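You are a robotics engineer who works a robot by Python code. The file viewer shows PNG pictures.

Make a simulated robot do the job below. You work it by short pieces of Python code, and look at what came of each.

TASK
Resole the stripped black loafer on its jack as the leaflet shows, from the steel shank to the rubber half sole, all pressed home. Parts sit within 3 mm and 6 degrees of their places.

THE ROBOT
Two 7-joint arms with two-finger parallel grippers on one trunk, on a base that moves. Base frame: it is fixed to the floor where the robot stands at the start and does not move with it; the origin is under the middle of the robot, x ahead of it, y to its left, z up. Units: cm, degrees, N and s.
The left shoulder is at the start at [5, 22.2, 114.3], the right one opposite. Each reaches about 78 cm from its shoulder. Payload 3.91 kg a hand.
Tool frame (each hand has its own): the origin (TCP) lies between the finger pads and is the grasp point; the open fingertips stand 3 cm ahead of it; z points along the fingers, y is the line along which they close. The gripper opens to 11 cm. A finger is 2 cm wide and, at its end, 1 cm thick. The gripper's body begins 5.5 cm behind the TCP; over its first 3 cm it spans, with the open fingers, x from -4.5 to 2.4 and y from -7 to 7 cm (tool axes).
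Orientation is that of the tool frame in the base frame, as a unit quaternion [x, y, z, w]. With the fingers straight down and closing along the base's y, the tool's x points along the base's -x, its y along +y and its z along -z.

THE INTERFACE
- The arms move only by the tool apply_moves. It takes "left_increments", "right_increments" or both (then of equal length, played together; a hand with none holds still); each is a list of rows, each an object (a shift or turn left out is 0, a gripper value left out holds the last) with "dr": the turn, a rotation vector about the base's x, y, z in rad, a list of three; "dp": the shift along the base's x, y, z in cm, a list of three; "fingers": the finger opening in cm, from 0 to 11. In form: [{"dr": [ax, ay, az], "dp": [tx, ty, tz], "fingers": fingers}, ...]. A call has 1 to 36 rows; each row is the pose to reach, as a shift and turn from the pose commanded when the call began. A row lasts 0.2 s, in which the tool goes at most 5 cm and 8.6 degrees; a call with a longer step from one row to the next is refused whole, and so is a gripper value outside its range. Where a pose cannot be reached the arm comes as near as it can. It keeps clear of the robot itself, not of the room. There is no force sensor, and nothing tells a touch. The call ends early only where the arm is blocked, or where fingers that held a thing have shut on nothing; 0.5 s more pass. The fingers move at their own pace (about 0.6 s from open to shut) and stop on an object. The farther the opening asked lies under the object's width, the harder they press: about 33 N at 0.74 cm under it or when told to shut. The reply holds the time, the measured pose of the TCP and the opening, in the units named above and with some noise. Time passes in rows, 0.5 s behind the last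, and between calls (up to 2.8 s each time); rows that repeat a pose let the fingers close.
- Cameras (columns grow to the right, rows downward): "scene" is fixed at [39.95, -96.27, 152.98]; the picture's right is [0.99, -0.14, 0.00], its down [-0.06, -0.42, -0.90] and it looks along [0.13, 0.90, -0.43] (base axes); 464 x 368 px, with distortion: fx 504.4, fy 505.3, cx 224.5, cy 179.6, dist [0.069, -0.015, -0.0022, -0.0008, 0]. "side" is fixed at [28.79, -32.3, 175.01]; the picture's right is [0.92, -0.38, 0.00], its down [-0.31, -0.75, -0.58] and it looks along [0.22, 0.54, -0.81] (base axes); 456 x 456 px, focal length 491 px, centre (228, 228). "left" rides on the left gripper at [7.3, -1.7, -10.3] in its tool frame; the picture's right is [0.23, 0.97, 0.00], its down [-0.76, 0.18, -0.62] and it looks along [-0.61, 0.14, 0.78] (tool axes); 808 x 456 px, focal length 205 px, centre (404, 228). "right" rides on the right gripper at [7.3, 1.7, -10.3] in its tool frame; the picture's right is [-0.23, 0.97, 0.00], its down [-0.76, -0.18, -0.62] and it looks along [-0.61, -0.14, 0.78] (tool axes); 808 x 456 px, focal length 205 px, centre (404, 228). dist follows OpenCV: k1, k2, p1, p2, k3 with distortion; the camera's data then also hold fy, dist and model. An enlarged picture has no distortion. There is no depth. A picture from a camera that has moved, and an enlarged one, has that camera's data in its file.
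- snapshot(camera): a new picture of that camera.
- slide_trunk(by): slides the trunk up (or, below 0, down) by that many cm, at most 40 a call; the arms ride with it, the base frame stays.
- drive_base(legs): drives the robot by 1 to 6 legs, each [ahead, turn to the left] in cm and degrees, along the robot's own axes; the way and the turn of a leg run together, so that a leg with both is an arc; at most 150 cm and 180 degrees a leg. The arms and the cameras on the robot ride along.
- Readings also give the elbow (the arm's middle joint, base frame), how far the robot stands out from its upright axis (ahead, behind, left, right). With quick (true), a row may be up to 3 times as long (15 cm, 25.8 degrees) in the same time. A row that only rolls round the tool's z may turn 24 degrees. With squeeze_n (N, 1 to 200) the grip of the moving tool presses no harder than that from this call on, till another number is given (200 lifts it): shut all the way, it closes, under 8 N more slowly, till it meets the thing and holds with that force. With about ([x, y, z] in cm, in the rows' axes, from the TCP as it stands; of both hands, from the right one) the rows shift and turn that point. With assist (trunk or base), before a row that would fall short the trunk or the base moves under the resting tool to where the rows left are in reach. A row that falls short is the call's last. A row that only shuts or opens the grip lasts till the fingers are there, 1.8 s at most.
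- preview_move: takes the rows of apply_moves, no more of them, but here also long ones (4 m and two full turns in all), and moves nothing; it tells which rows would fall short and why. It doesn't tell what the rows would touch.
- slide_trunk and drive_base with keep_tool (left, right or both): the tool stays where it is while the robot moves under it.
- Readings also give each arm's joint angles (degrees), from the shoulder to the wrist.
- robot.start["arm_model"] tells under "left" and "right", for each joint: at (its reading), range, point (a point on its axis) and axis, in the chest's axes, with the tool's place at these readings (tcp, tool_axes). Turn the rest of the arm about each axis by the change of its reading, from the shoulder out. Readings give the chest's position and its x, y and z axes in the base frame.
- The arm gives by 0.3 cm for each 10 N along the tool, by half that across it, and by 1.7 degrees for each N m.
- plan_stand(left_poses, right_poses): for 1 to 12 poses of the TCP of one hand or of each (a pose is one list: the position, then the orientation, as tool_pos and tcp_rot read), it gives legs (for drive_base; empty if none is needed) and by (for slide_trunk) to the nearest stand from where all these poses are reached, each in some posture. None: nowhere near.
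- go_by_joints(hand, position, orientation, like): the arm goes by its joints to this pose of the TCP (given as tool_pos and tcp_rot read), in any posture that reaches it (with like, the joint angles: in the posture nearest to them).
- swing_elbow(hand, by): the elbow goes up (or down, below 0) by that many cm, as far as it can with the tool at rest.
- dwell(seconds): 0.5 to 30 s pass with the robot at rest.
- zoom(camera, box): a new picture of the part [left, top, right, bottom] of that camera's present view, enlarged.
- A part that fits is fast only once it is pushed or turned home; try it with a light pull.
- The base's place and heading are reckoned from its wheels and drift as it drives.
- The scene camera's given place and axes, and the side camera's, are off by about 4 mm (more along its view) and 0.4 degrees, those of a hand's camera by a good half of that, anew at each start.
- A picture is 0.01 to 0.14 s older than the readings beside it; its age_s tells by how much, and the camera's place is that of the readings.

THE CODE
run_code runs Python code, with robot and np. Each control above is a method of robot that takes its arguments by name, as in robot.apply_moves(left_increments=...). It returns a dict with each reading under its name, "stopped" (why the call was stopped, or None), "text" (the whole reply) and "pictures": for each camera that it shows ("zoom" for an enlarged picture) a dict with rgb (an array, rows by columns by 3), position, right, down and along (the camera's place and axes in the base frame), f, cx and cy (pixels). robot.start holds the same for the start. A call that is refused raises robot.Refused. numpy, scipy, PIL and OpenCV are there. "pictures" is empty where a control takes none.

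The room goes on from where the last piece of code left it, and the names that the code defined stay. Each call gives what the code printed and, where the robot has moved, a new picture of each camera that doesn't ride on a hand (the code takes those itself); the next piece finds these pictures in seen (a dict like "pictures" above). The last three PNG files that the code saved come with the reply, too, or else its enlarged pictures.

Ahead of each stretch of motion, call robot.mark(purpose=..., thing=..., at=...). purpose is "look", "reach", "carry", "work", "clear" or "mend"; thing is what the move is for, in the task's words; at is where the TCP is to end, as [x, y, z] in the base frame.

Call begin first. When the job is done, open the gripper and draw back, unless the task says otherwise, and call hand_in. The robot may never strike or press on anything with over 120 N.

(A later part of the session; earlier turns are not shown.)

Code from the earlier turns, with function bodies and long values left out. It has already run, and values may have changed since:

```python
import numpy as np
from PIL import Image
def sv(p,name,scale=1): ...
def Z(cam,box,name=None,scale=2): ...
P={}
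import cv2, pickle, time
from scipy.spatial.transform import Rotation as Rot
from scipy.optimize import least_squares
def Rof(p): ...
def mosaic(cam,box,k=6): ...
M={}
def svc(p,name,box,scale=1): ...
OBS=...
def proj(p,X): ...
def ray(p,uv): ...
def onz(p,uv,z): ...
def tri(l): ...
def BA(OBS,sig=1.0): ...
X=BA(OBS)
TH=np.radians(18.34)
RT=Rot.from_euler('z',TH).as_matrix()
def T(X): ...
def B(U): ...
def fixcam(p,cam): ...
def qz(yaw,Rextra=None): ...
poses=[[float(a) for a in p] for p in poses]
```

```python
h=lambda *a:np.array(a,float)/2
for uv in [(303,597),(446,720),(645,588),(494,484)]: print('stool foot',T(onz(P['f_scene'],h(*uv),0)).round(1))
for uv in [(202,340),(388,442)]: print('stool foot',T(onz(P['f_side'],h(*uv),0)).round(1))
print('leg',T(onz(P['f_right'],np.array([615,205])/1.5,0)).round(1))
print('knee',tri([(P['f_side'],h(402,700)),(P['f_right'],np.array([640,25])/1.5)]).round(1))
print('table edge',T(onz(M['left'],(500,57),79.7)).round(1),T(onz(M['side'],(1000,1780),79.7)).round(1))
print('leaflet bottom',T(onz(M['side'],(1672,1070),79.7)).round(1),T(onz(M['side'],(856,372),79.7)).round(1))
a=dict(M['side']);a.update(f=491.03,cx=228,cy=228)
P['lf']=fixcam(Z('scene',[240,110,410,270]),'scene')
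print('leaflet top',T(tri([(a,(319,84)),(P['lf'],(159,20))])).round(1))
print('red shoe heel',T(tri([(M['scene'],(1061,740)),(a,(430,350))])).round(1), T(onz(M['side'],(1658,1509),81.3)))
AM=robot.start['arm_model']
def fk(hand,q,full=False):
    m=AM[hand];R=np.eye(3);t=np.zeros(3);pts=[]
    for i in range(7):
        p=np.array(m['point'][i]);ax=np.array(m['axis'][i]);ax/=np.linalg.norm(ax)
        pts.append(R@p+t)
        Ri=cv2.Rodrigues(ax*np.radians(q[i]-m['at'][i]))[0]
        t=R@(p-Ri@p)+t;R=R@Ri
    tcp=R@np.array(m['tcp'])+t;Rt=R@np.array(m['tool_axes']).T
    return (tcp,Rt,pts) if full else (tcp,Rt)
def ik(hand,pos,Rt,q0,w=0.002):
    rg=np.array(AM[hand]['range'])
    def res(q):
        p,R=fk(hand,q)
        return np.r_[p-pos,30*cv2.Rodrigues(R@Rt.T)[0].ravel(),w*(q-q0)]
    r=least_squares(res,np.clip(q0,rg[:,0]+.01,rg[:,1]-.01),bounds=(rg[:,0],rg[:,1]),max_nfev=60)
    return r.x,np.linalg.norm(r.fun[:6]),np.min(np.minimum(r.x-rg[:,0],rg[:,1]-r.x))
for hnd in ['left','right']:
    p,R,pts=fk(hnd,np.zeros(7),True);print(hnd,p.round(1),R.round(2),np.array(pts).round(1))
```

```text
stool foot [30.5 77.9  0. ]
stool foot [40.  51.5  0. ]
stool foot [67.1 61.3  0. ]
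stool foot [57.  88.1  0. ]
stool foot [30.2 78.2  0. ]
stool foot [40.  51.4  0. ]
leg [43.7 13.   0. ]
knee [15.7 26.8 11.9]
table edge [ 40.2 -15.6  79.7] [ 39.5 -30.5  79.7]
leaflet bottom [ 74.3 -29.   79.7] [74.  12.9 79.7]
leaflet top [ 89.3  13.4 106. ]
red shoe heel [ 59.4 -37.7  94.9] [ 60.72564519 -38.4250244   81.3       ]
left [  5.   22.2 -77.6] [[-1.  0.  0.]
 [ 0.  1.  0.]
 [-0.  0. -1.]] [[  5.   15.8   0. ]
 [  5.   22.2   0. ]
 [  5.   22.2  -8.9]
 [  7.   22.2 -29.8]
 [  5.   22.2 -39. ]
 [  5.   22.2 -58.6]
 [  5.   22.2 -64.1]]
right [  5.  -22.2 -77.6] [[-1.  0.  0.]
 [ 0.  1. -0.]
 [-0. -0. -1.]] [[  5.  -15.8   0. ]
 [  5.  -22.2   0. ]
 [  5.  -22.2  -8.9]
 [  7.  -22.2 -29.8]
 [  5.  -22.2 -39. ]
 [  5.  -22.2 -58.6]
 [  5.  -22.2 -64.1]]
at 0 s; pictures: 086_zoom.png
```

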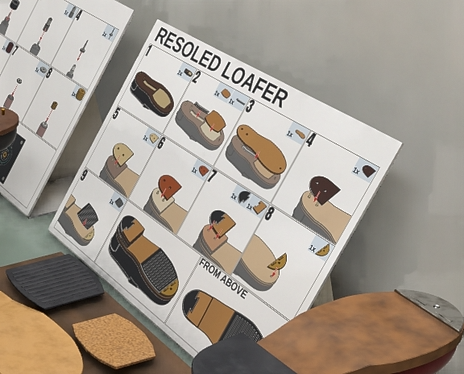

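```python
def Rtool(yaw,tilt=0,tiltax=None):
    # in table frame
    R=Rot.from_euler('z',yaw,degrees=True)*Rot.from_quat([0,1,0,0])
    if tilt: R=Rot.from_rotvec(np.radians(tilt)*np.array(tiltax,float))*R
    return R.as_matrix()
KEY=[('shank',[65.5,-24.8,83],Rtool(-99)),('shankP',[53.5,16.3,98.5],Rtool(0,-15,[0,1,0])),('cork',[67,-14,84],Rtool(-90)),('corkP',[62.5,16,99.5],Rtool(0)),('corkPhi',[62.5,16,105],Rtool(0)),
('lift',[46.3,0,84],Rtool(-90)),('liftP',[49.5,16,99],Rtool(0)),('liftPhi',[46,16,105],Rtool(0)),('tip',[46.5,-26,84],Rtool(0,-18,[1,0,0])),('tipP',[45.5,16,100],Rtool(90)),('toe',[49.3,27.2,84],Rtool(0)),('toeP',[68.5,15.7,100],Rtool(90))]
def chest(ub,vb,hd,pos,R,zc=114.25):
    Rc=Rot.from_euler('z',hd,degrees=True).as_matrix()
    return Rc.T@(np.array(pos)-[ub,vb,zc]),Rc.T@R
for st in [(12,12,0),(12,15,0),(10,12,15),(8,10,30),(10,10,25),(12,12,20),(6,8,40)]:
    print(st);q=np.array(AM['right']['at'])
    for n,pos,R in KEY:
        p,Rr=chest(*st,pos,R)
        q,e,mg=ik('right',p,Rr,0.7*q+0.3*np.array([80,35,-70,70,-70,90,0]))
        w=p-19*Rr[:,2]
        print('  ',n,q.round(0),round(e,2),round(mg),round(np.linalg.norm(w-[5,-22.2,0]),1))
d=ray(P['f_side'],h(412,730));print(P['f_side']['C']+d*((12-P['f_side']['C'][1])/d[1]))
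for uv,y in [((600,45),12),((385,115),-12)]:
    d=ray(P['f_right'],np.array(uv)/1.5);print(d,onz(P['f_right'],np.array(uv)/1.5,45))
```

```text
(12, 12, 0)
   shank [ 75.  47. -89.  63. -94.  77. -65.] 0.0 38 52.1
   shankP [  95.    8.  -91.   98. -100.   89.  -90.] 0.0 26 41.3
   cork [ 77.  36. -90.  66. -96.  79. -60.] 0.0 36 51.4
   corkP [  93.   -0.  -86.   60.  -90.   95. -119.] 0.0 20 52.7
   corkPhi [  98.   -2.  -83.   57.  -87.  100. -121.] 0.0 15 53.4
   lift [  67.   40.  -87.  119. -112.   88.  -11.] 0.0 25 33.0
   liftP [ 87.   8. -80.  97. -92. 100. -92.] 0.0 15 41.9
   liftPhi [ 93.   7. -75. 101. -84. 105. -84.] 0.0 10 40.3
   tip [  75.   75.  -98.  118. -117.   85. -131.] 0.0 26 33.4
   tipP [  87.    8.  -78.  105.  -90.  102. -172.] 0.49 0 39.0
   toe [  73.  -14.  -93.   68. -106.   85.  -97.] 0.0 9 50.7
   toeP [ 105.    6. -106.   87.  -90.   73. -172.] 15.43 0 57.8
(12, 15, 0)
   shank [ 75.  48. -89.  59. -93.  76. -70.] 0.0 39 53.0
   shankP [  95.   14.  -90.  103. -100.   89.  -91.] 0.0 26 39.5
   cork [ 77.  39. -90.  64. -96.  79. -64.] 0.0 36 51.7
   corkP [  93.    5.  -86.   66.  -89.   95. -119.] 0.0 20 51.2
   corkPhi [  98.    4.  -82.   63.  -87.  101. -120.] 0.0 14 52.0
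   lift [  67.   46.  -87.  121. -111.   86.  -15.] 0.0 23 32.2
   liftP [ 87.  14. -80. 102. -91. 100. -92.] 0.0 15 40.1
   liftPhi [ 93.  13. -74. 106. -82. 105. -85.] 0.0 10 38.4
   tip [  73.   79.  -96.  116. -117.   83. -137.] 0.0 28 34.4
   tipP [  86.   13.  -77.  111.  -90.  103. -172.] 0.73 0 37.1
   toe [  72.   -8.  -92.   76. -107.   87.  -95.] 0.0 15 48.5
   toeP [ 107.   10. -108.   91.  -90.   71. -172.] 15.56 0 56.6
(10, 12, 15)
   shank [ 71.  70. -88.  73. -92.  73. -63.] 0.0 42 49.5
   shankP [  95.   27.  -90.  109. -100.   92.  -84.] 0.0 23 37.3
   cork [ 75.  60. -90.  78. -95.  76. -56.] 0.0 39 48.1
   corkP [  92.   22.  -85.   76.  -89.   96. -111.] 0.0 19 48.6
   corkPhi [  97.   21.  -82.   73.  -87.  102. -112.] 0.0 13 49.4
   lift [  65.   60.  -88.  128. -112.   83.   -6.] 0.0 16 29.2
   liftP [ 87.  27. -79. 107. -90. 100. -85.] 0.0 15 37.9
   liftPhi [ 93.  25. -74. 111. -81. 105. -77.] 0.0 10 36.4
   tip [  65.   96.  -94.  124. -117.   78. -130.] 0.0 20 31.0
   tipP [  89.   26.  -79.  115.  -87.  100. -167.] 0.0 5 35.0
   toe [  74.    5.  -91.   82. -106.   85.  -88.] 0.0 28 46.9
   toeP [ 105.   24. -105.   93.  -90.   79. -172.] 13.37 0 53.7
(8, 10, 30)
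   shank [ 73.  90. -97.  80. -86.  66. -62.] 0.0 49 47.4
   shankP [  96.   44.  -92.  117. -100.   93.  -78.] 0.0 22 34.2
   cork [ 77.  80. -96.  86. -91.  71. -54.] 0.0 44 45.6
   corkP [  94.   42.  -87.   87.  -88.   95. -105.] 0.0 20 45.4
   corkPhi [  97.   41.  -83.   84.  -86.  103. -106.] 0.0 12 46.2
   lift [  68.   78.  -94.  134. -112.   76.   -0.] 0.0 10 26.4
   liftP [ 88.  45. -80. 115. -88.  98. -79.] 0.0 17 34.8
   liftPhi [ 93.  42. -73. 118. -79. 105. -72.] 0.0 10 33.5
   tip [  59.  115.  -98.  128. -117.   68. -127.] 0.0 16 29.3
   tipP [  90.   43.  -80.  122.  -85.   99. -161.] 0.0 11 32.0
   toe [  74.   22.  -89.   90. -105.   84.  -81.] 0.0 31 44.1
   toeP [ 105.   42. -105.   97.  -90.   83. -172.] 11.74 0 50.6
(10, 10, 25)
   shank [ 72.  86. -94.  83. -89.  68. -59.] 0.0 47 46.5
   shankP [ 96.  37. -92. 115. -99.  93. -77.] 0.0 22 34.7
   cork [ 76.  75. -94.  88. -93.  72. -51.] 0.0 43 44.9
   corkP [  93.   35.  -87.   86.  -88.   95. -104.] 0.0 20 45.6
   corkPhi [  97.   34.  -82.   83.  -86.  102. -105.] 0.0 13 46.5
   lift [  65.   70.  -91.  135. -113.   79.    2.] 0.0 9 26.3
   liftP [ 87.  37. -79. 114. -89. 100. -78.] 0.0 15 35.3
   liftPhi [ 92.  34. -73. 117. -79. 105. -70.] 0.0 10 34.0
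   tip [  59.  110.  -96.  130. -118.   71. -125.] 0.0 14 28.4
   tipP [  89.   35.  -79.  120.  -85.   99. -160.] 0.0 12 32.6
   toe [  74.   15.  -90.   88. -106.   85.  -81.] 0.0 30 44.8
   toeP [ 103.   35. -102.   96.  -90.   84. -172.] 11.33 0 50.7
(12, 12, 20)
   shank [ 72.  82. -93.  83. -90.  69. -60.] 0.0 46 46.5
   shankP [ 96.  33. -91. 117. -99.  93. -76.] 0.0 22 33.9
   cork [ 76.  72. -93.  89. -94.  73. -52.] 0.0 42 44.7
   corkP [  93.   32.  -86.   88.  -88.   96. -104.] 0.0 19 44.9
   corkPhi [  97.   31.  -81.   85.  -85.  102. -104.] 0.0 13 45.7
   lift [  64.   68.  -90.  136. -114.   81.    0.] 0.0 8 25.7
   liftP [ 86.  33. -78. 116. -89. 100. -77.] 0.0 15 34.4
   liftPhi [ 92.  30. -72. 119. -79. 105. -69.] 0.0 10 33.2
   tip [  60.  107.  -95.  130. -119.   72. -128.] 0.0 14 28.5
   tipP [  89.   32.  -79.  122.  -85.   99. -159.] 0.0 13 31.8
   toe [  73.   12.  -91.   91. -107.   86.  -80.] 0.0 29 44.0
   toeP [ 102.   32. -100.   97.  -90.   85. -172.] 11.17 0 50.0
(6, 8, 40)
   shank [  76.  101. -104.   81.  -82.   63.  -63.] 0.0 43 47.2
   shankP [  98.   56.  -94.  119. -100.   93.  -77.] 0.0 22 33.1
   cork [  79.   92. -101.   87.  -89.   68.  -54.] 0.0 46 45.1
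   corkP [  95.   54.  -89.   90.  -87.   95. -104.] 0.0 20 44.4
   corkPhi [  98.   53.  -83.   87.  -86.  103. -105.] 0.0 12 45.2
   lift [  71.   89. -100.  136. -112.   71.    1.] 0.0 8 25.6
   liftP [ 90.  57. -82. 118. -87.  97. -79.] 0.0 18 33.7
   liftPhi [ 94.  53. -74. 121. -78. 105. -70.] 0.0 10 32.4
   tip [  57.  124. -103.  128. -116.   61. -125.] 0.0 16 29.3
   tipP [  90.   55.  -80.  124.  -84.   98. -160.] 0.0 12 30.9
   toe [  73.   34.  -89.   94. -104.   83.  -79.] 0.0 32 43.0
   toeP [ 108.   53. -109.   99.  -90.   84. -172.] 11.43 0 49.6
[18.80696872 12.         45.32567141]
[-0.07404377  0.25009247 -0.96538659] [18.66786914 12.3067705  45.        ]
[-0.07524922 -0.02469514 -0.99685892] [ 18.76965793 -11.52577195  45.        ]
at 0 s; pictures: none, as the robot has not moved
```

```python
P['g_side']=fixcam(Z('side',[100,50,220,170],'a.png'),'side');P['g_scene']=fixcam(Z('scene',[100,25,226,125],'b.png'),'scene')
P['g_right']=mosaic('right',[220,150,620,340]);sv(P['g_right'],'c.png',0.8)
```

```text
at 0 s; pictures: a.png, b.png, c.png
```

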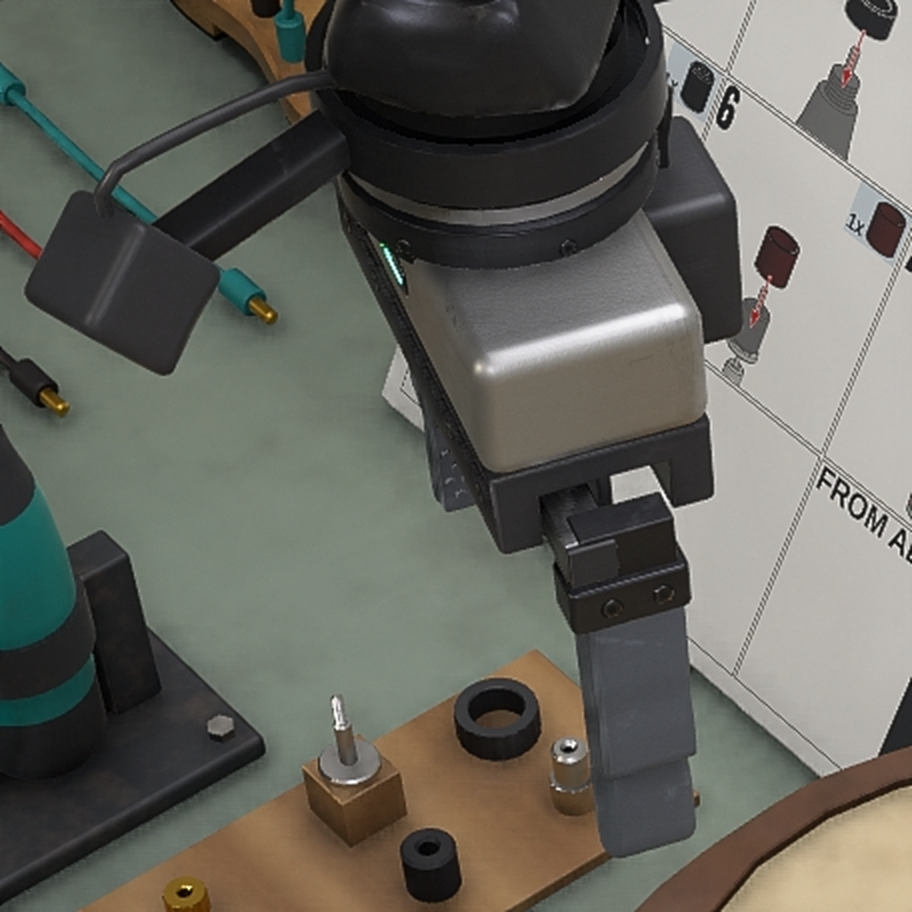

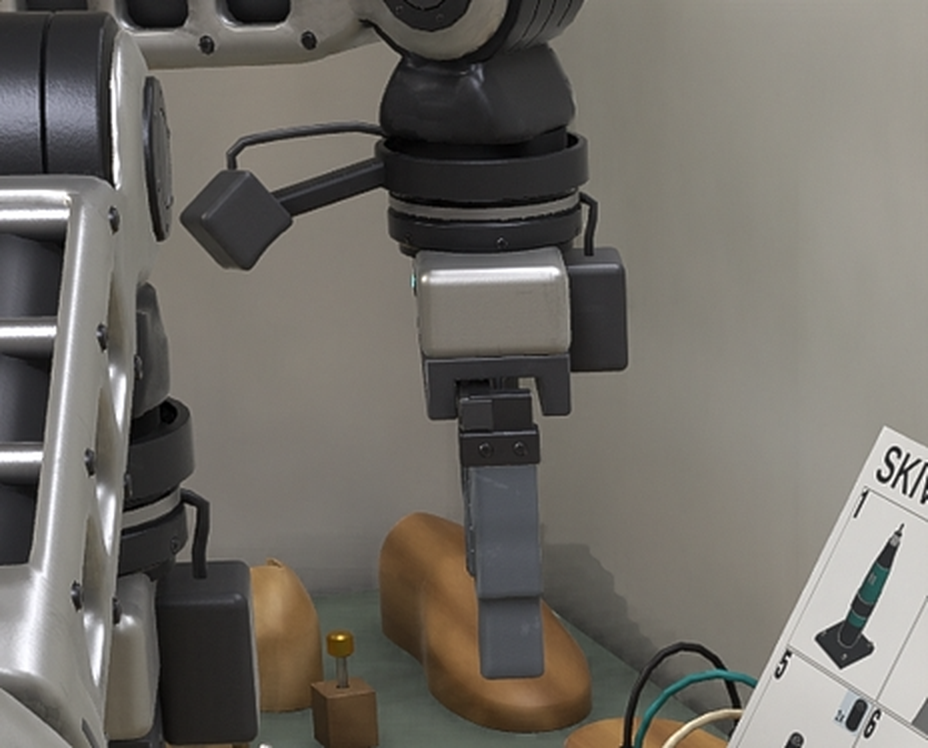

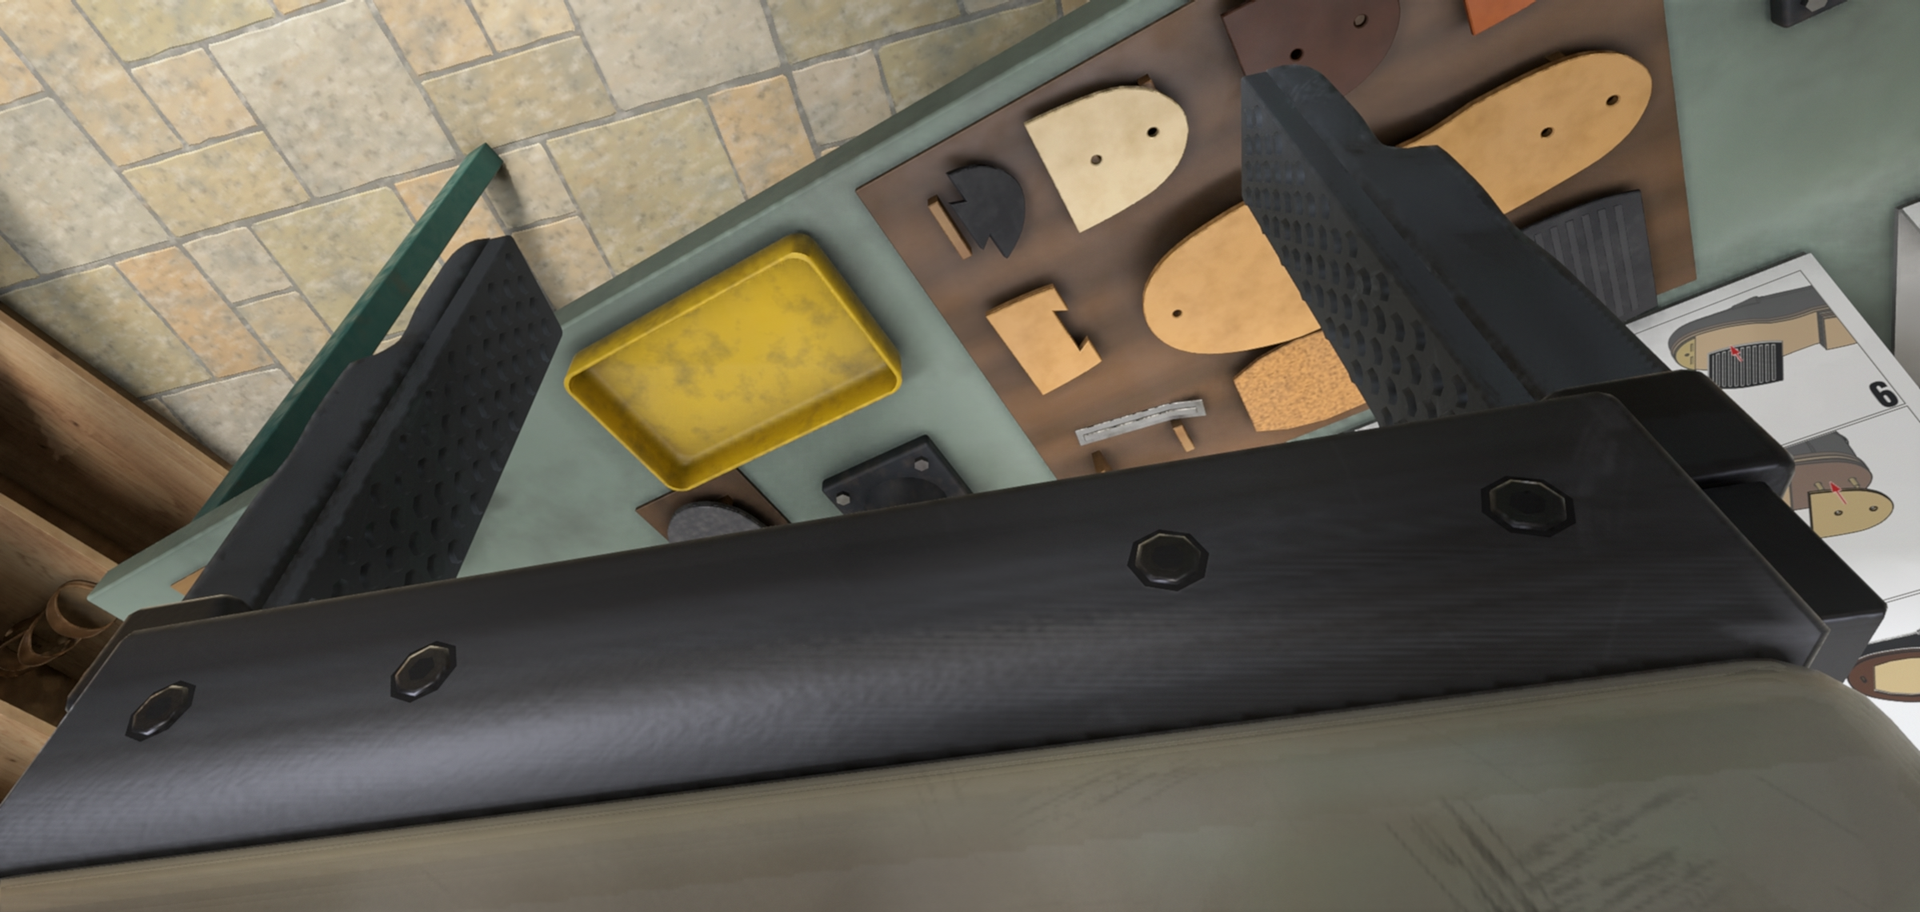

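```python
S=robot.start
def pose(r,hand): return np.array(r[hand+'_tool_pos'],float),Rot.from_quat(r[hand+'_tcp_rot']).as_matrix()
for hnd in ['left','right']:
    tp,tR=pose(S,hnd);m=M[hnd]
    print(hnd,'nominal',(tR.T@(m['C0']-tp)).round(3),(m['R0']@tR).round(4),'BA',(tR.T@(m['C']-tp)).round(3))
g=fixcam(P['g_right'],'right');tp,tR=pose(S,'right')
for C,R in [(g['C'],g['R']),(M['right']['C0'],M['right']['R0'])]:
  gt=dict(g);gt['C']=tR.T@(C-tp);gt['R']=R@tR
  for uv,y in [((1242,76),5.49),((1242,198),5.49),((510,237),-5.49),((561,323),-5.49)]:
    d=ray(gt,np.array(uv)/0.8);print((gt['C']+d*(y-gt['C'][1])/d[1]).round(2))
  for uv in [(1612,393),(1829,628),(129,632)]:
    d=ray(gt,np.array(uv)/0.8);print('body',(gt['C']+d*(2.3-gt['C'][0])/d[0]).round(2))
tp,tR=pose(S,'left')
for a_,b_ in [((612,608),(486,449)),((664,594),(519,447)),((503,553),(429,419)),((713,497),(571,413)),((569,247),(501,243))]:
    Xx=tri([(P['g_side'],h(*a_)),(P['g_scene'],h(*b_))]);print('L',(tR.T@(Xx-tp)).round(2))
def ortho(p,u0,u1,v0,v1,zf,ppc=40,grid=1,name=None):
    # picture: right = -v, up = +u
    us=u1-(np.arange(int((u1-u0)*ppc))+.5)/ppc; vs=v1-(np.arange(int((v1-v0)*ppc))+.5)/ppc
    V,U=np.meshgrid(vs,us); Zz=zf(U,V) if callable(zf) else np.full_like(U,zf)
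    uv=proj(p,B(np.stack([U,V,Zz],-1))).astype(np.float32)-.5
    im=cv2.remap(p['rgb'],uv[...,0],uv[...,1],cv2.INTER_CUBIC)
    if grid:
        o=im.copy()
        for u in np.arange(np.ceil(u0),u1,grid):
            y=int(round((u1-u)*ppc));cv2.line(o,(0,y),(o.shape[1],y),(0,255,255),1)
        for v in np.arange(np.ceil(v0),v1,grid):
            x=int(round((v1-v)*ppc));cv2.line(o,(x,0),(x,o.shape[0]),(0,255,255),1)
        im=cv2.addWeighted(im,.78,o,.22,0)
        for u in np.arange(np.ceil(u0),u1,grid): cv2.putText(im,'%g'%u,(2,int((u1-u)*ppc)-2),0,.4,(0,255,255),1)
        for v in np.arange(np.ceil(v0),v1,grid): cv2.putText(im,'%g'%v,(int((v1-v)*ppc)+2,12),0,.4,(0,255,255),1)
    if name: Image.fromarray(im).save(name)
    return im
ortho(M['side'],41,74,-32,8,81.38,ppc=40,name='a.png');
zs=lambda U,V:np.interp(U,[51,57.3],[94.55,96.2])
Image.fromarray(np.hstack([ortho(M[c],42,72,10,22,zs,ppc=45) for c in ['side','left','right']])).save('b.png')
```

```text
left nominal [  7.31   -1.699 -10.333] [[ 0.2256  0.9742  0.0008]
 [-0.7624  0.177  -0.6224]
 [-0.6065  0.1398  0.7827]] BA [  7.565  -1.782 -10.36 ]
right nominal [  7.356   1.795 -10.306] [[-0.2294  0.9733  0.0012]
 [-0.762  -0.1789 -0.6224]
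 [-0.6056 -0.1437  0.7827]] BA [  7.078   2.059 -10.353]
[1.18 5.49 2.3 ]
[-0.71  5.49  2.37]
[ 0.8  -5.49  3.06]
[-0.98 -5.49  3.19]
body [ 2.3   5.53 -5.65]
body [ 2.3   5.54 -7.41]
body [ 2.3  -5.13 -5.61]
[1.01 5.49 3.19]
[-1.    5.49  3.25]
[ 1.22 -5.49  2.67]
[-0.51 -5.49  2.8 ]
body [ 2.3   5.48 -5.36]
body [ 2.3   5.49 -7.22]
body [ 2.3  -5.75 -5.33]
L [ 0.4  -7.04 -4.77]
L [-0.68 -7.12 -4.82]
L [ 2.1  -5.34 -5.39]
L [-2.42 -5.41 -5.41]
L [ -0.55  -3.06 -10.5 ]
at 0 s; pictures: a.png, b.png
```

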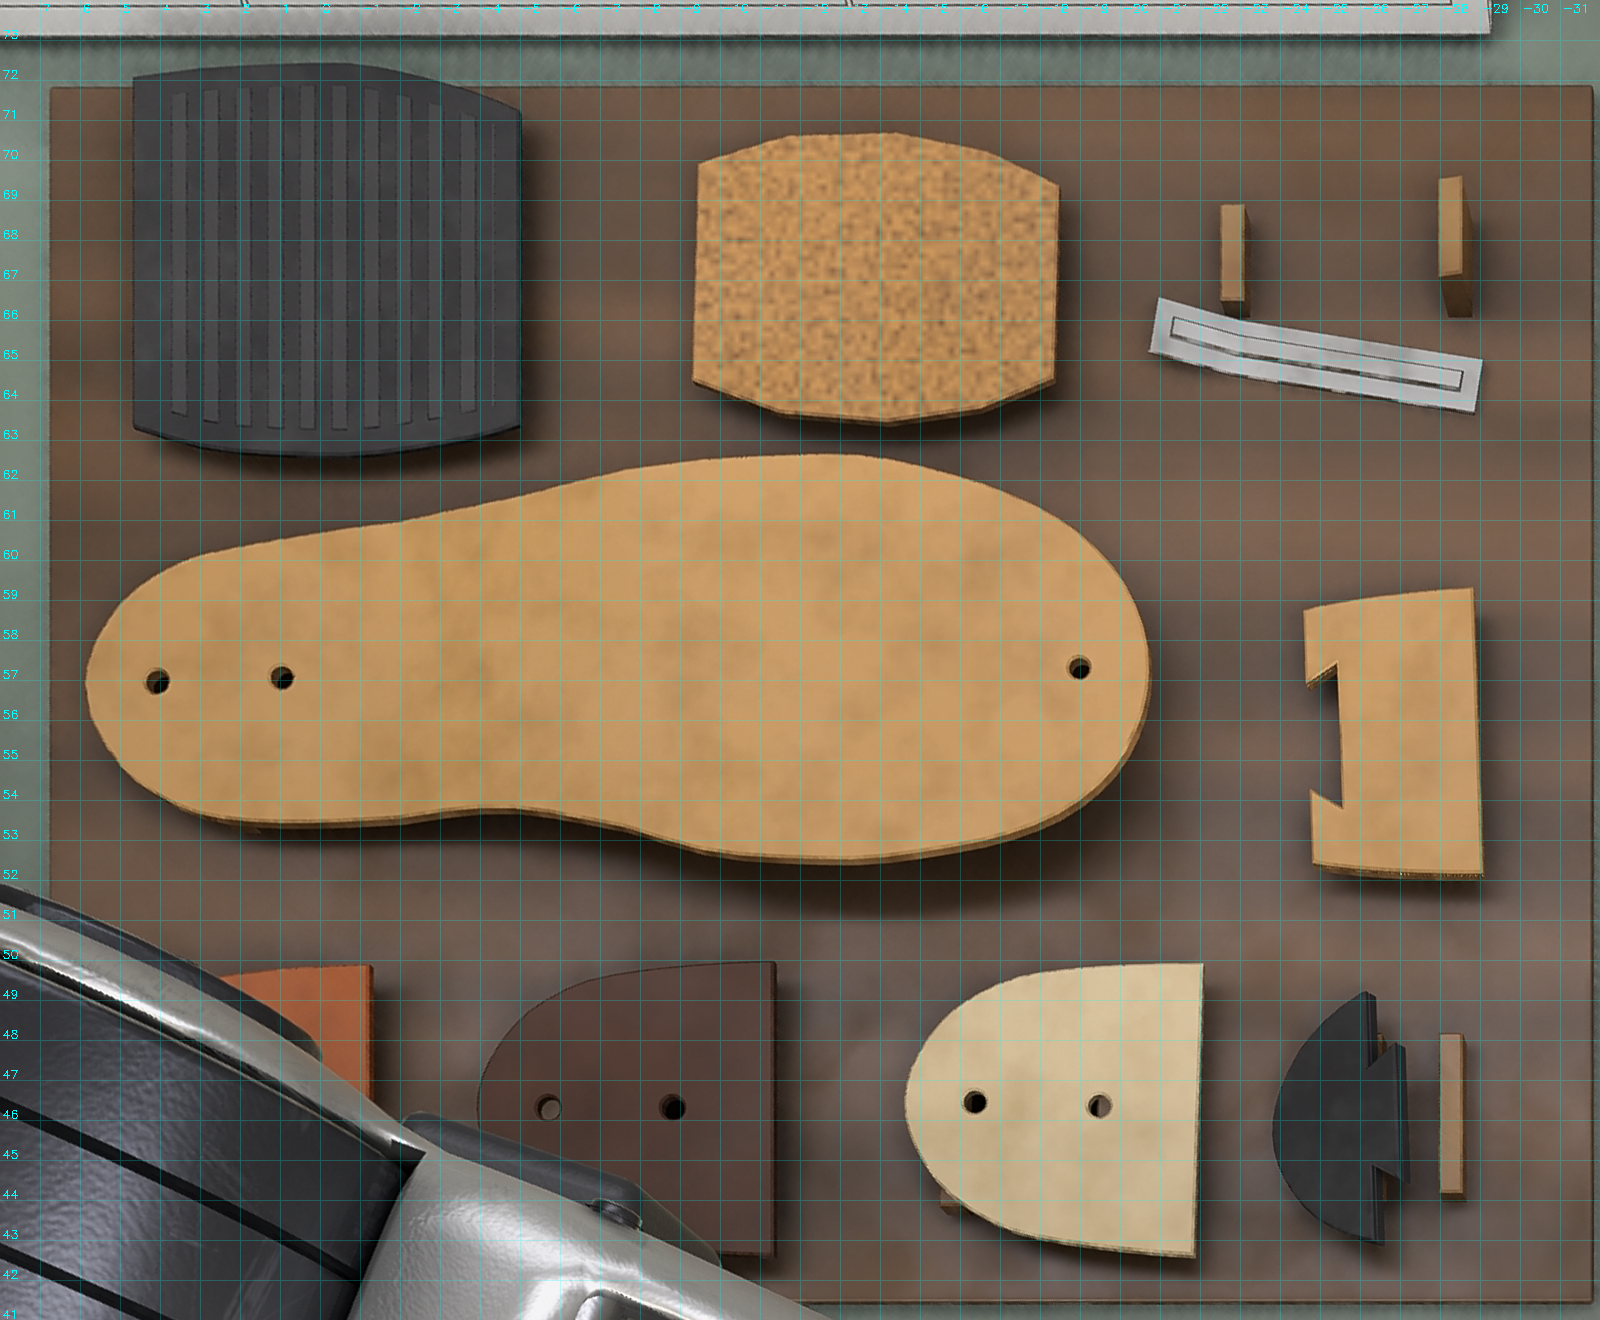

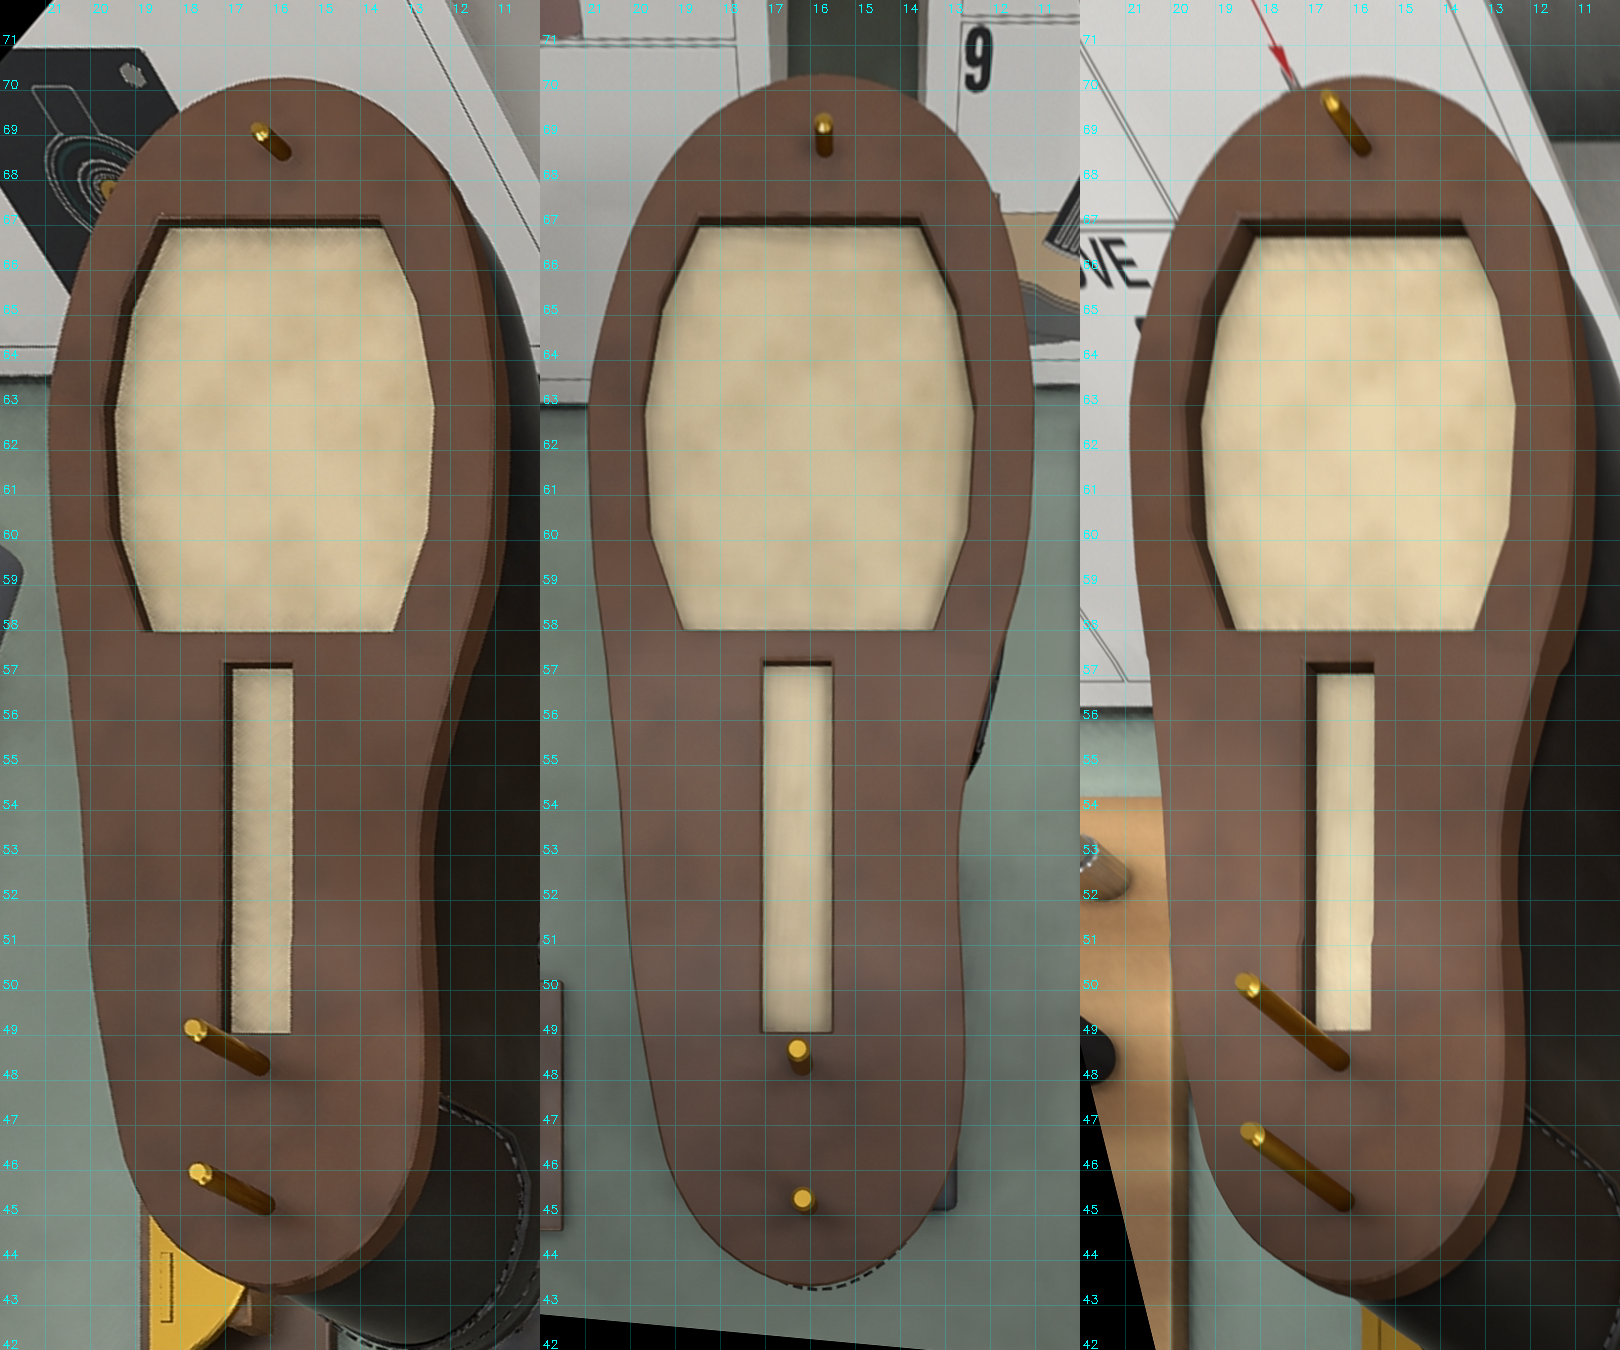

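```python
def montage(items,name,r=25,k=5,cols=5,gamma=1.0):
    tiles=[]
    for lab,p,uv in items:
        u,v=uv; A=np.array([[k,0,k*(0.5-(u-r))-.5],[0,k,k*(0.5-(v-r))-.5]])
        im=cv2.warpAffine(p['rgb'],A,(2*r*k,2*r*k),flags=cv2.INTER_CUBIC)
        if gamma!=1: im=(255*(im/255.)**gamma).astype(np.uint8)
        c=r*k
        for s in range(-r,r+1,5):
            if s==0: continue
            cv2.line(im,(c+s*k,c-2),(c+s*k,c+2),(0,255,255),1);cv2.line(im,(c-2,c+s*k),(c+2,c+s*k),(0,255,255),1)
        cv2.circle(im,(c,c),2,(255,0,0),-1)
        cv2.putText(im,'%s %.1f,%.1f'%(lab,u,v),(3,13),0,.45,(0,255,0),1);im[:,-1]=255;im[-1]=255
        tiles.append(im)
    while len(tiles)%cols: tiles.append(np.zeros_like(tiles[0]))
    Image.fromarray(np.vstack([np.hstack(tiles[i:i+cols]) for i in range(0,len(tiles),cols)])).save(name)
g=P['g_right']
GP=dict(tPn=(1242,76),tPf=(1242,198),tMn=(510,237),tMf=(561,323),rP=(1612,393),rM=(129,632),rPb=(1829,628),s1P=(1168,560),s1M=(423,671),s2P=(1528,506),s2M=(160,710))
montage([(n,g,np.array(uv)/0.8) for n,uv in GP.items()],'a.png',r=70,k=3,cols=4,gamma=.6)
P['g_left']=mosaic('left',[188,150,588,340]);sv(P['g_left'],'b.png',0.8)
P['d_side']=fixcam(Z('side',[55,80,135,160]),'side');P['d_scene']=fixcam(Z('scene',[100,100,200,180]),'scene')
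Image.fromarray(np.hstack([P['d_side']['rgb'][:360],P['d_scene']['rgb'][:360]])).save('c.png')
```

```text
at 0 s; pictures: a.png, b.png, c.png
```

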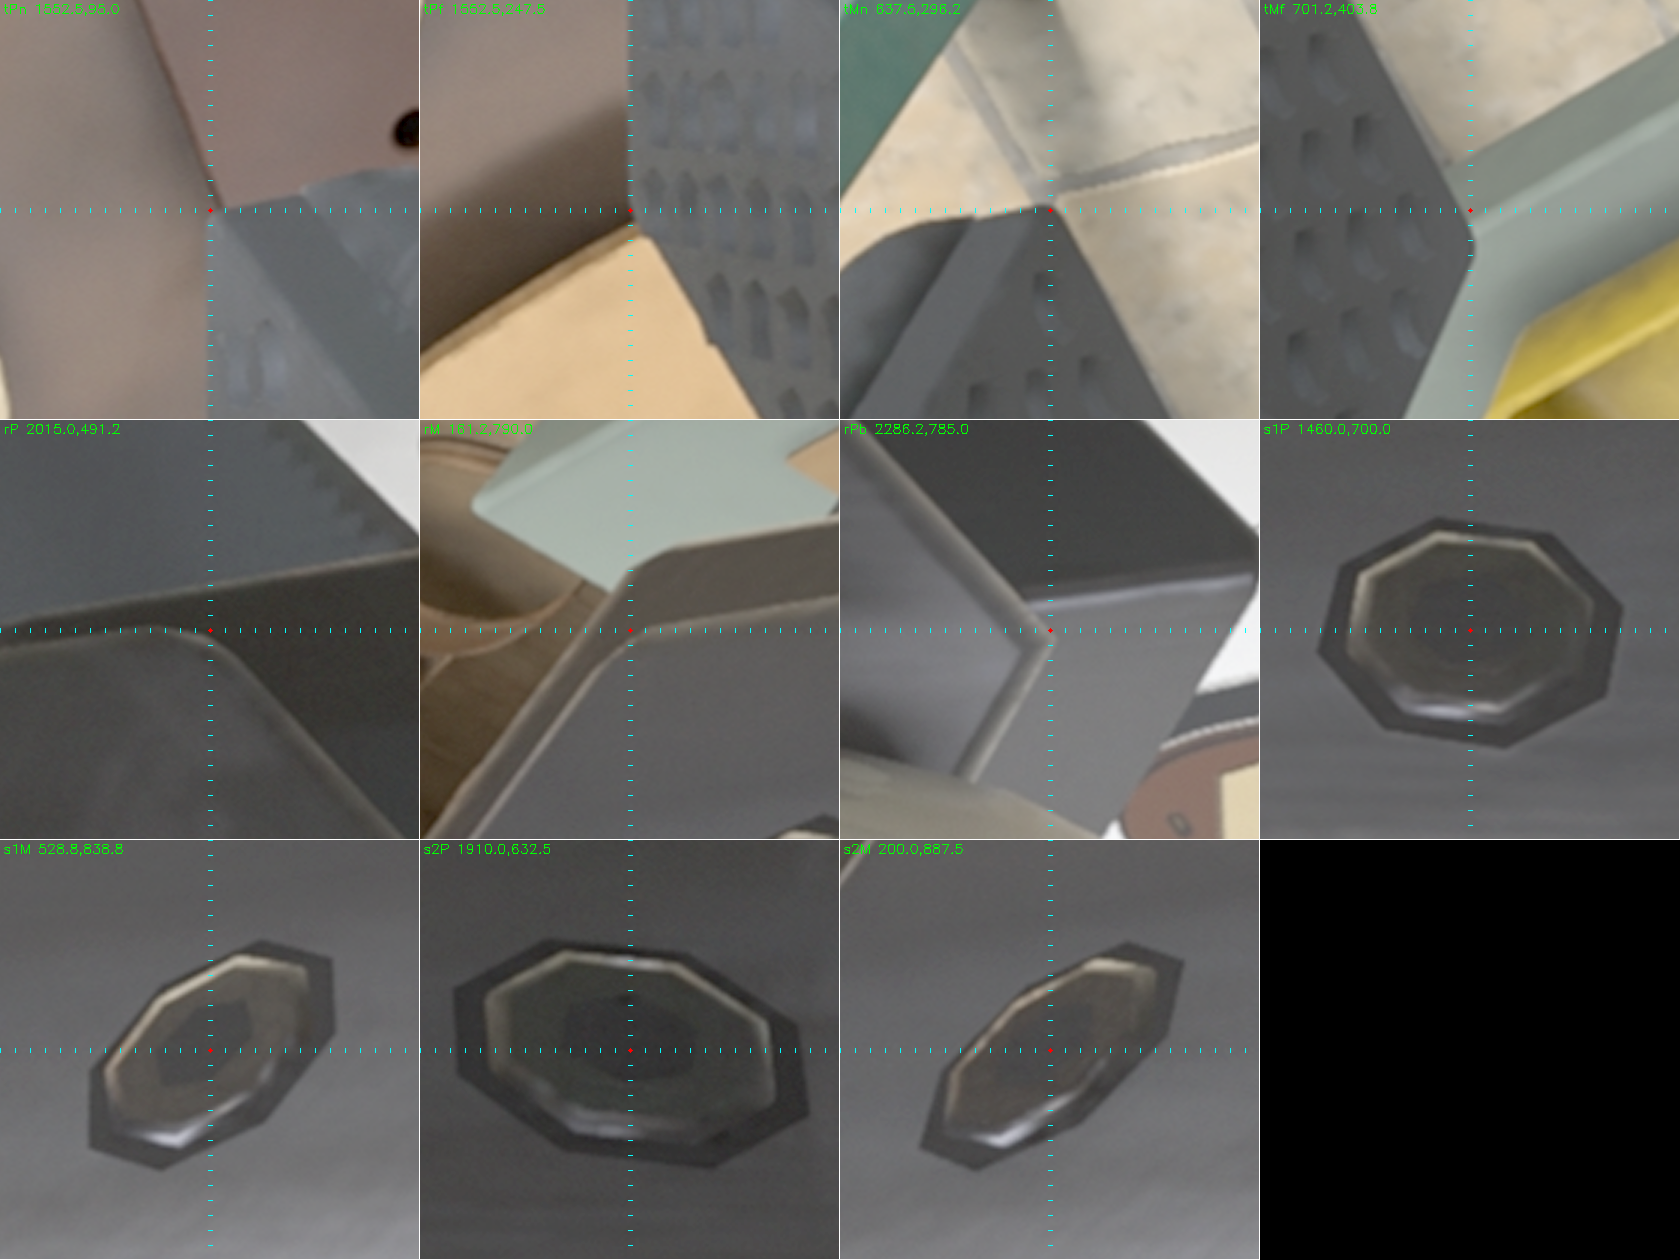

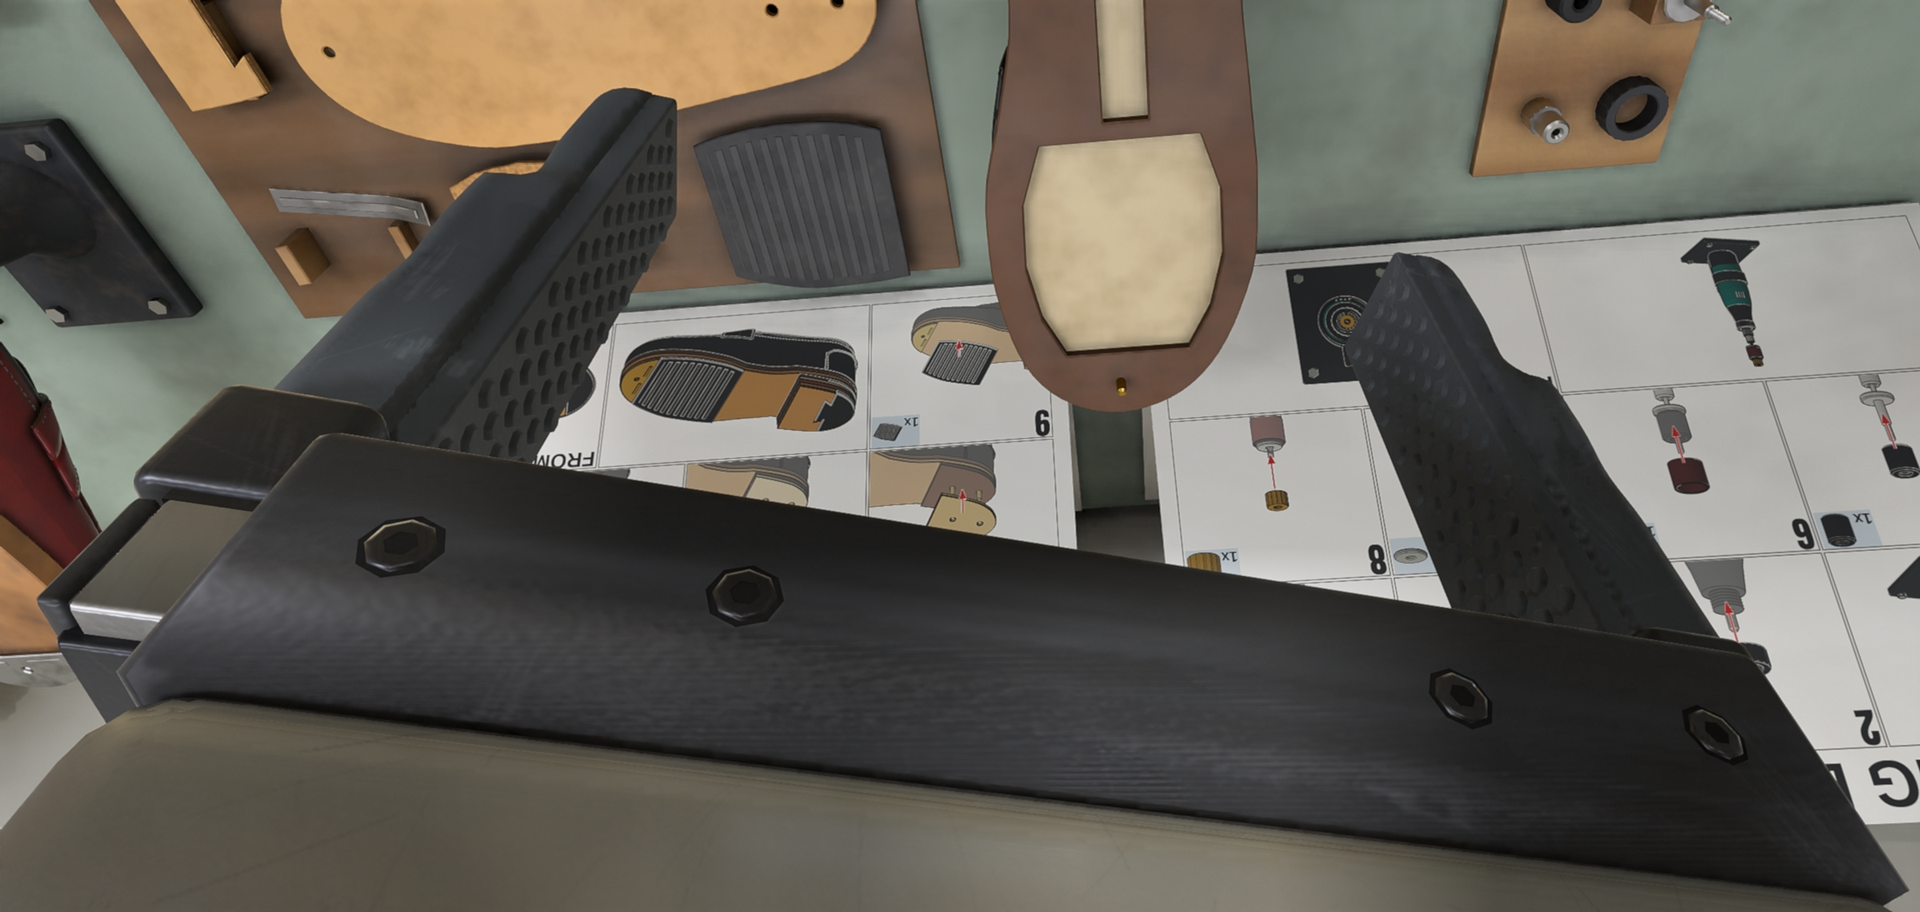

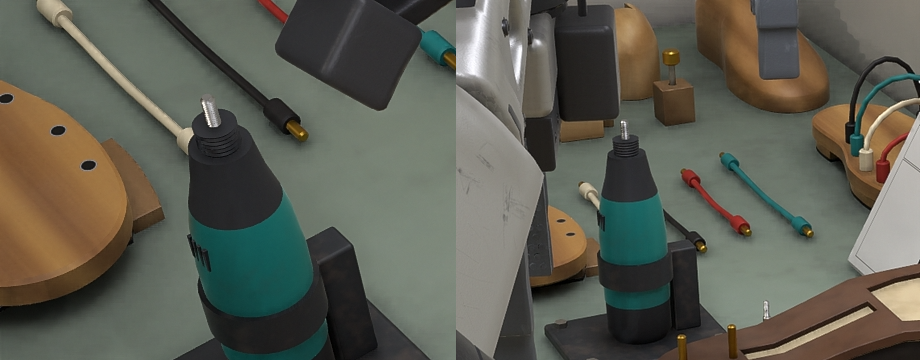

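```python
print('drill top',T(tri([(P['d_side'],(207,97)),(P['d_scene'],(624-456,121))])).round(1))
GO={'right':dict(tPn=(1552,96),tPf=(1552.5,245),tMn=(638,293.5),tMf=(704.2,416.8),rP=(2011.3,488.2),rM=(159.7,791.5),s1P=(1460,700.8),s1M=(529.5,840.6),s2P=(1910.5,633.8),s2M=(200.8,889.7),rPb=(2288,786.5)),
'left':{k:tuple(np.array(v)/0.8) for k,v in dict(tMn=(676,98),tMf=(676.5,217),tPn=(1396,252.5),tPf=(1343,351),rM=(323,432),rP=(1747,654),s1M=(744.5,596),s1P=(1461,698.5),s2M=(400.5,546.5),s2P=(1715.5,735.5),rMb=(118,668),rPb=(1909,890)).items()}}
GI={'right':P['g_right'],'left':P['g_left']}
NOM={}
for hnd,s in [('left',-1),('right',1)]:
    NOM[hnd]=(np.array([7.33,1.72*s,-10.32]),Rof(dict(right=[-.2275*s,.9738,0],down=[-.7622,-.178*s,-.6224],along=[-.606,-.1417*s,.7827])))
def gpt(n,x,w=11.0):
    s=1 if 'P' in n else -1
    xt,xr,yr,zr,zb,xs,y1,y2,zs_=x
    if n[0]=='t': return [xt if n[2]=='n' else -xt,s*w/2,3.0]
    if n[0]=='r': return [xr,s*yr,zb if n[-1]=='b' else zr]
    return [xs,s*(y1 if n[1]=='1' else y2),zs_]
HE={}
def res(x,pr=False):
    o=[]
    for i,hnd in enumerate(['left','right']):
        c=dict(GI[hnd]);c['C']=NOM[hnd][0]+x[6*i:6*i+3];c['R']=NOM[hnd][1]@Rot.from_rotvec(x[6*i+3:6*i+6]).as_matrix().T
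        HE[hnd]=(c['C'],c['R'])
        for n,uv in GO[hnd].items():
            e=proj(c,gpt(n,x[12:]))-uv;o.append(e/(3 if n[0]=='r' else 1))
            if pr: print(hnd,n,e.round(1))
        o+= [x[6*i:6*i+3]/.2,x[6*i+3:6*i+6]/np.radians(.2)]
    o.append([(x[13]-x[17])/.03])
    return np.concatenate(o)
r=least_squares(res,np.r_[np.zeros(12),.95,2.3,5.4,-5.5,-7.3,2.3,2.7,4.5,-6.2]);res(r.x,True)
sd=np.sqrt(np.diag(np.linalg.inv(r.jac.T@r.jac)))
for i in range(2): print(r.x[6*i:6*i+3].round(3),np.degrees(r.x[6*i+3:6*i+6]).round(2),'sd',sd[6*i:6*i+3].round(3),np.degrees(sd[6*i+3:6*i+6]).round(2))
print(r.x[12:].round(3))
for hnd in HE:
    Rt=M[hnd]['R'].T@HE[hnd][1]; tp=M[hnd]['C']-Rt@HE[hnd][0]
    p0,R0=pose(S,hnd);print(hnd,'map-read',(tp-p0).round(2),np.degrees(Rot.from_matrix(Rt@R0.T).as_rotvec()).round(2))
montage([(n,P['g_left'],uv) for n,uv in GO['left'].items()],'a.png',r=50,k=3,cols=4,gamma=.6)
```

```text
drill top [53.3 52.1 97.4]
left tMn [0.6 1.6]
left tMf [-1.1  0.4]
left tPn [-0.7  0.5]
left tPf [ 1.1 -2.7]
left rM [-0.5 -3.1]
left rP [5.1 2.8]
left s1M [ 0.7 -0.4]
left s1P [0.2 0.8]
left s2M [-0.3 -0.8]
left s2P [-0.8  0.3]
left rMb [-0.6  2.1]
left rPb [-1.3 -0.7]
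right tPn [-0.3 -1.5]
right tPf [0.5 2.2]
right tMn [-0.3 -0.7]
right tMf [ 0.2 -0.2]
right rP [-0.8 -1.7]
right rM [ 0.2 -1.1]
right s1P [0.2 0.2]
right s1M [-0.2  0.2]
right s2P [ 0.2 -0.4]
right s2M [0.3 0.3]
right rPb [-2.2  0.7]
[ 0.23  -0.115  0.06 ] [-0.05 -0.   -0.1 ] sd [0.031 0.02  0.021] [0.05 0.13 0.06]
[-0.178  0.142  0.092] [-0.03  0.11  0.06] sd [0.031 0.019 0.02 ] [0.05 0.13 0.06]
[ 0.968  2.244  5.457 -5.375 -7.236  2.276  2.5    4.558 -6.239]
left map-read [0.03 0.   0.12] [-0.15 -0.15 -0.18]
right map-read [0.05 0.15 0.12] [-0.16  0.11 -0.15]
at 0 s; pictures: a.png
```

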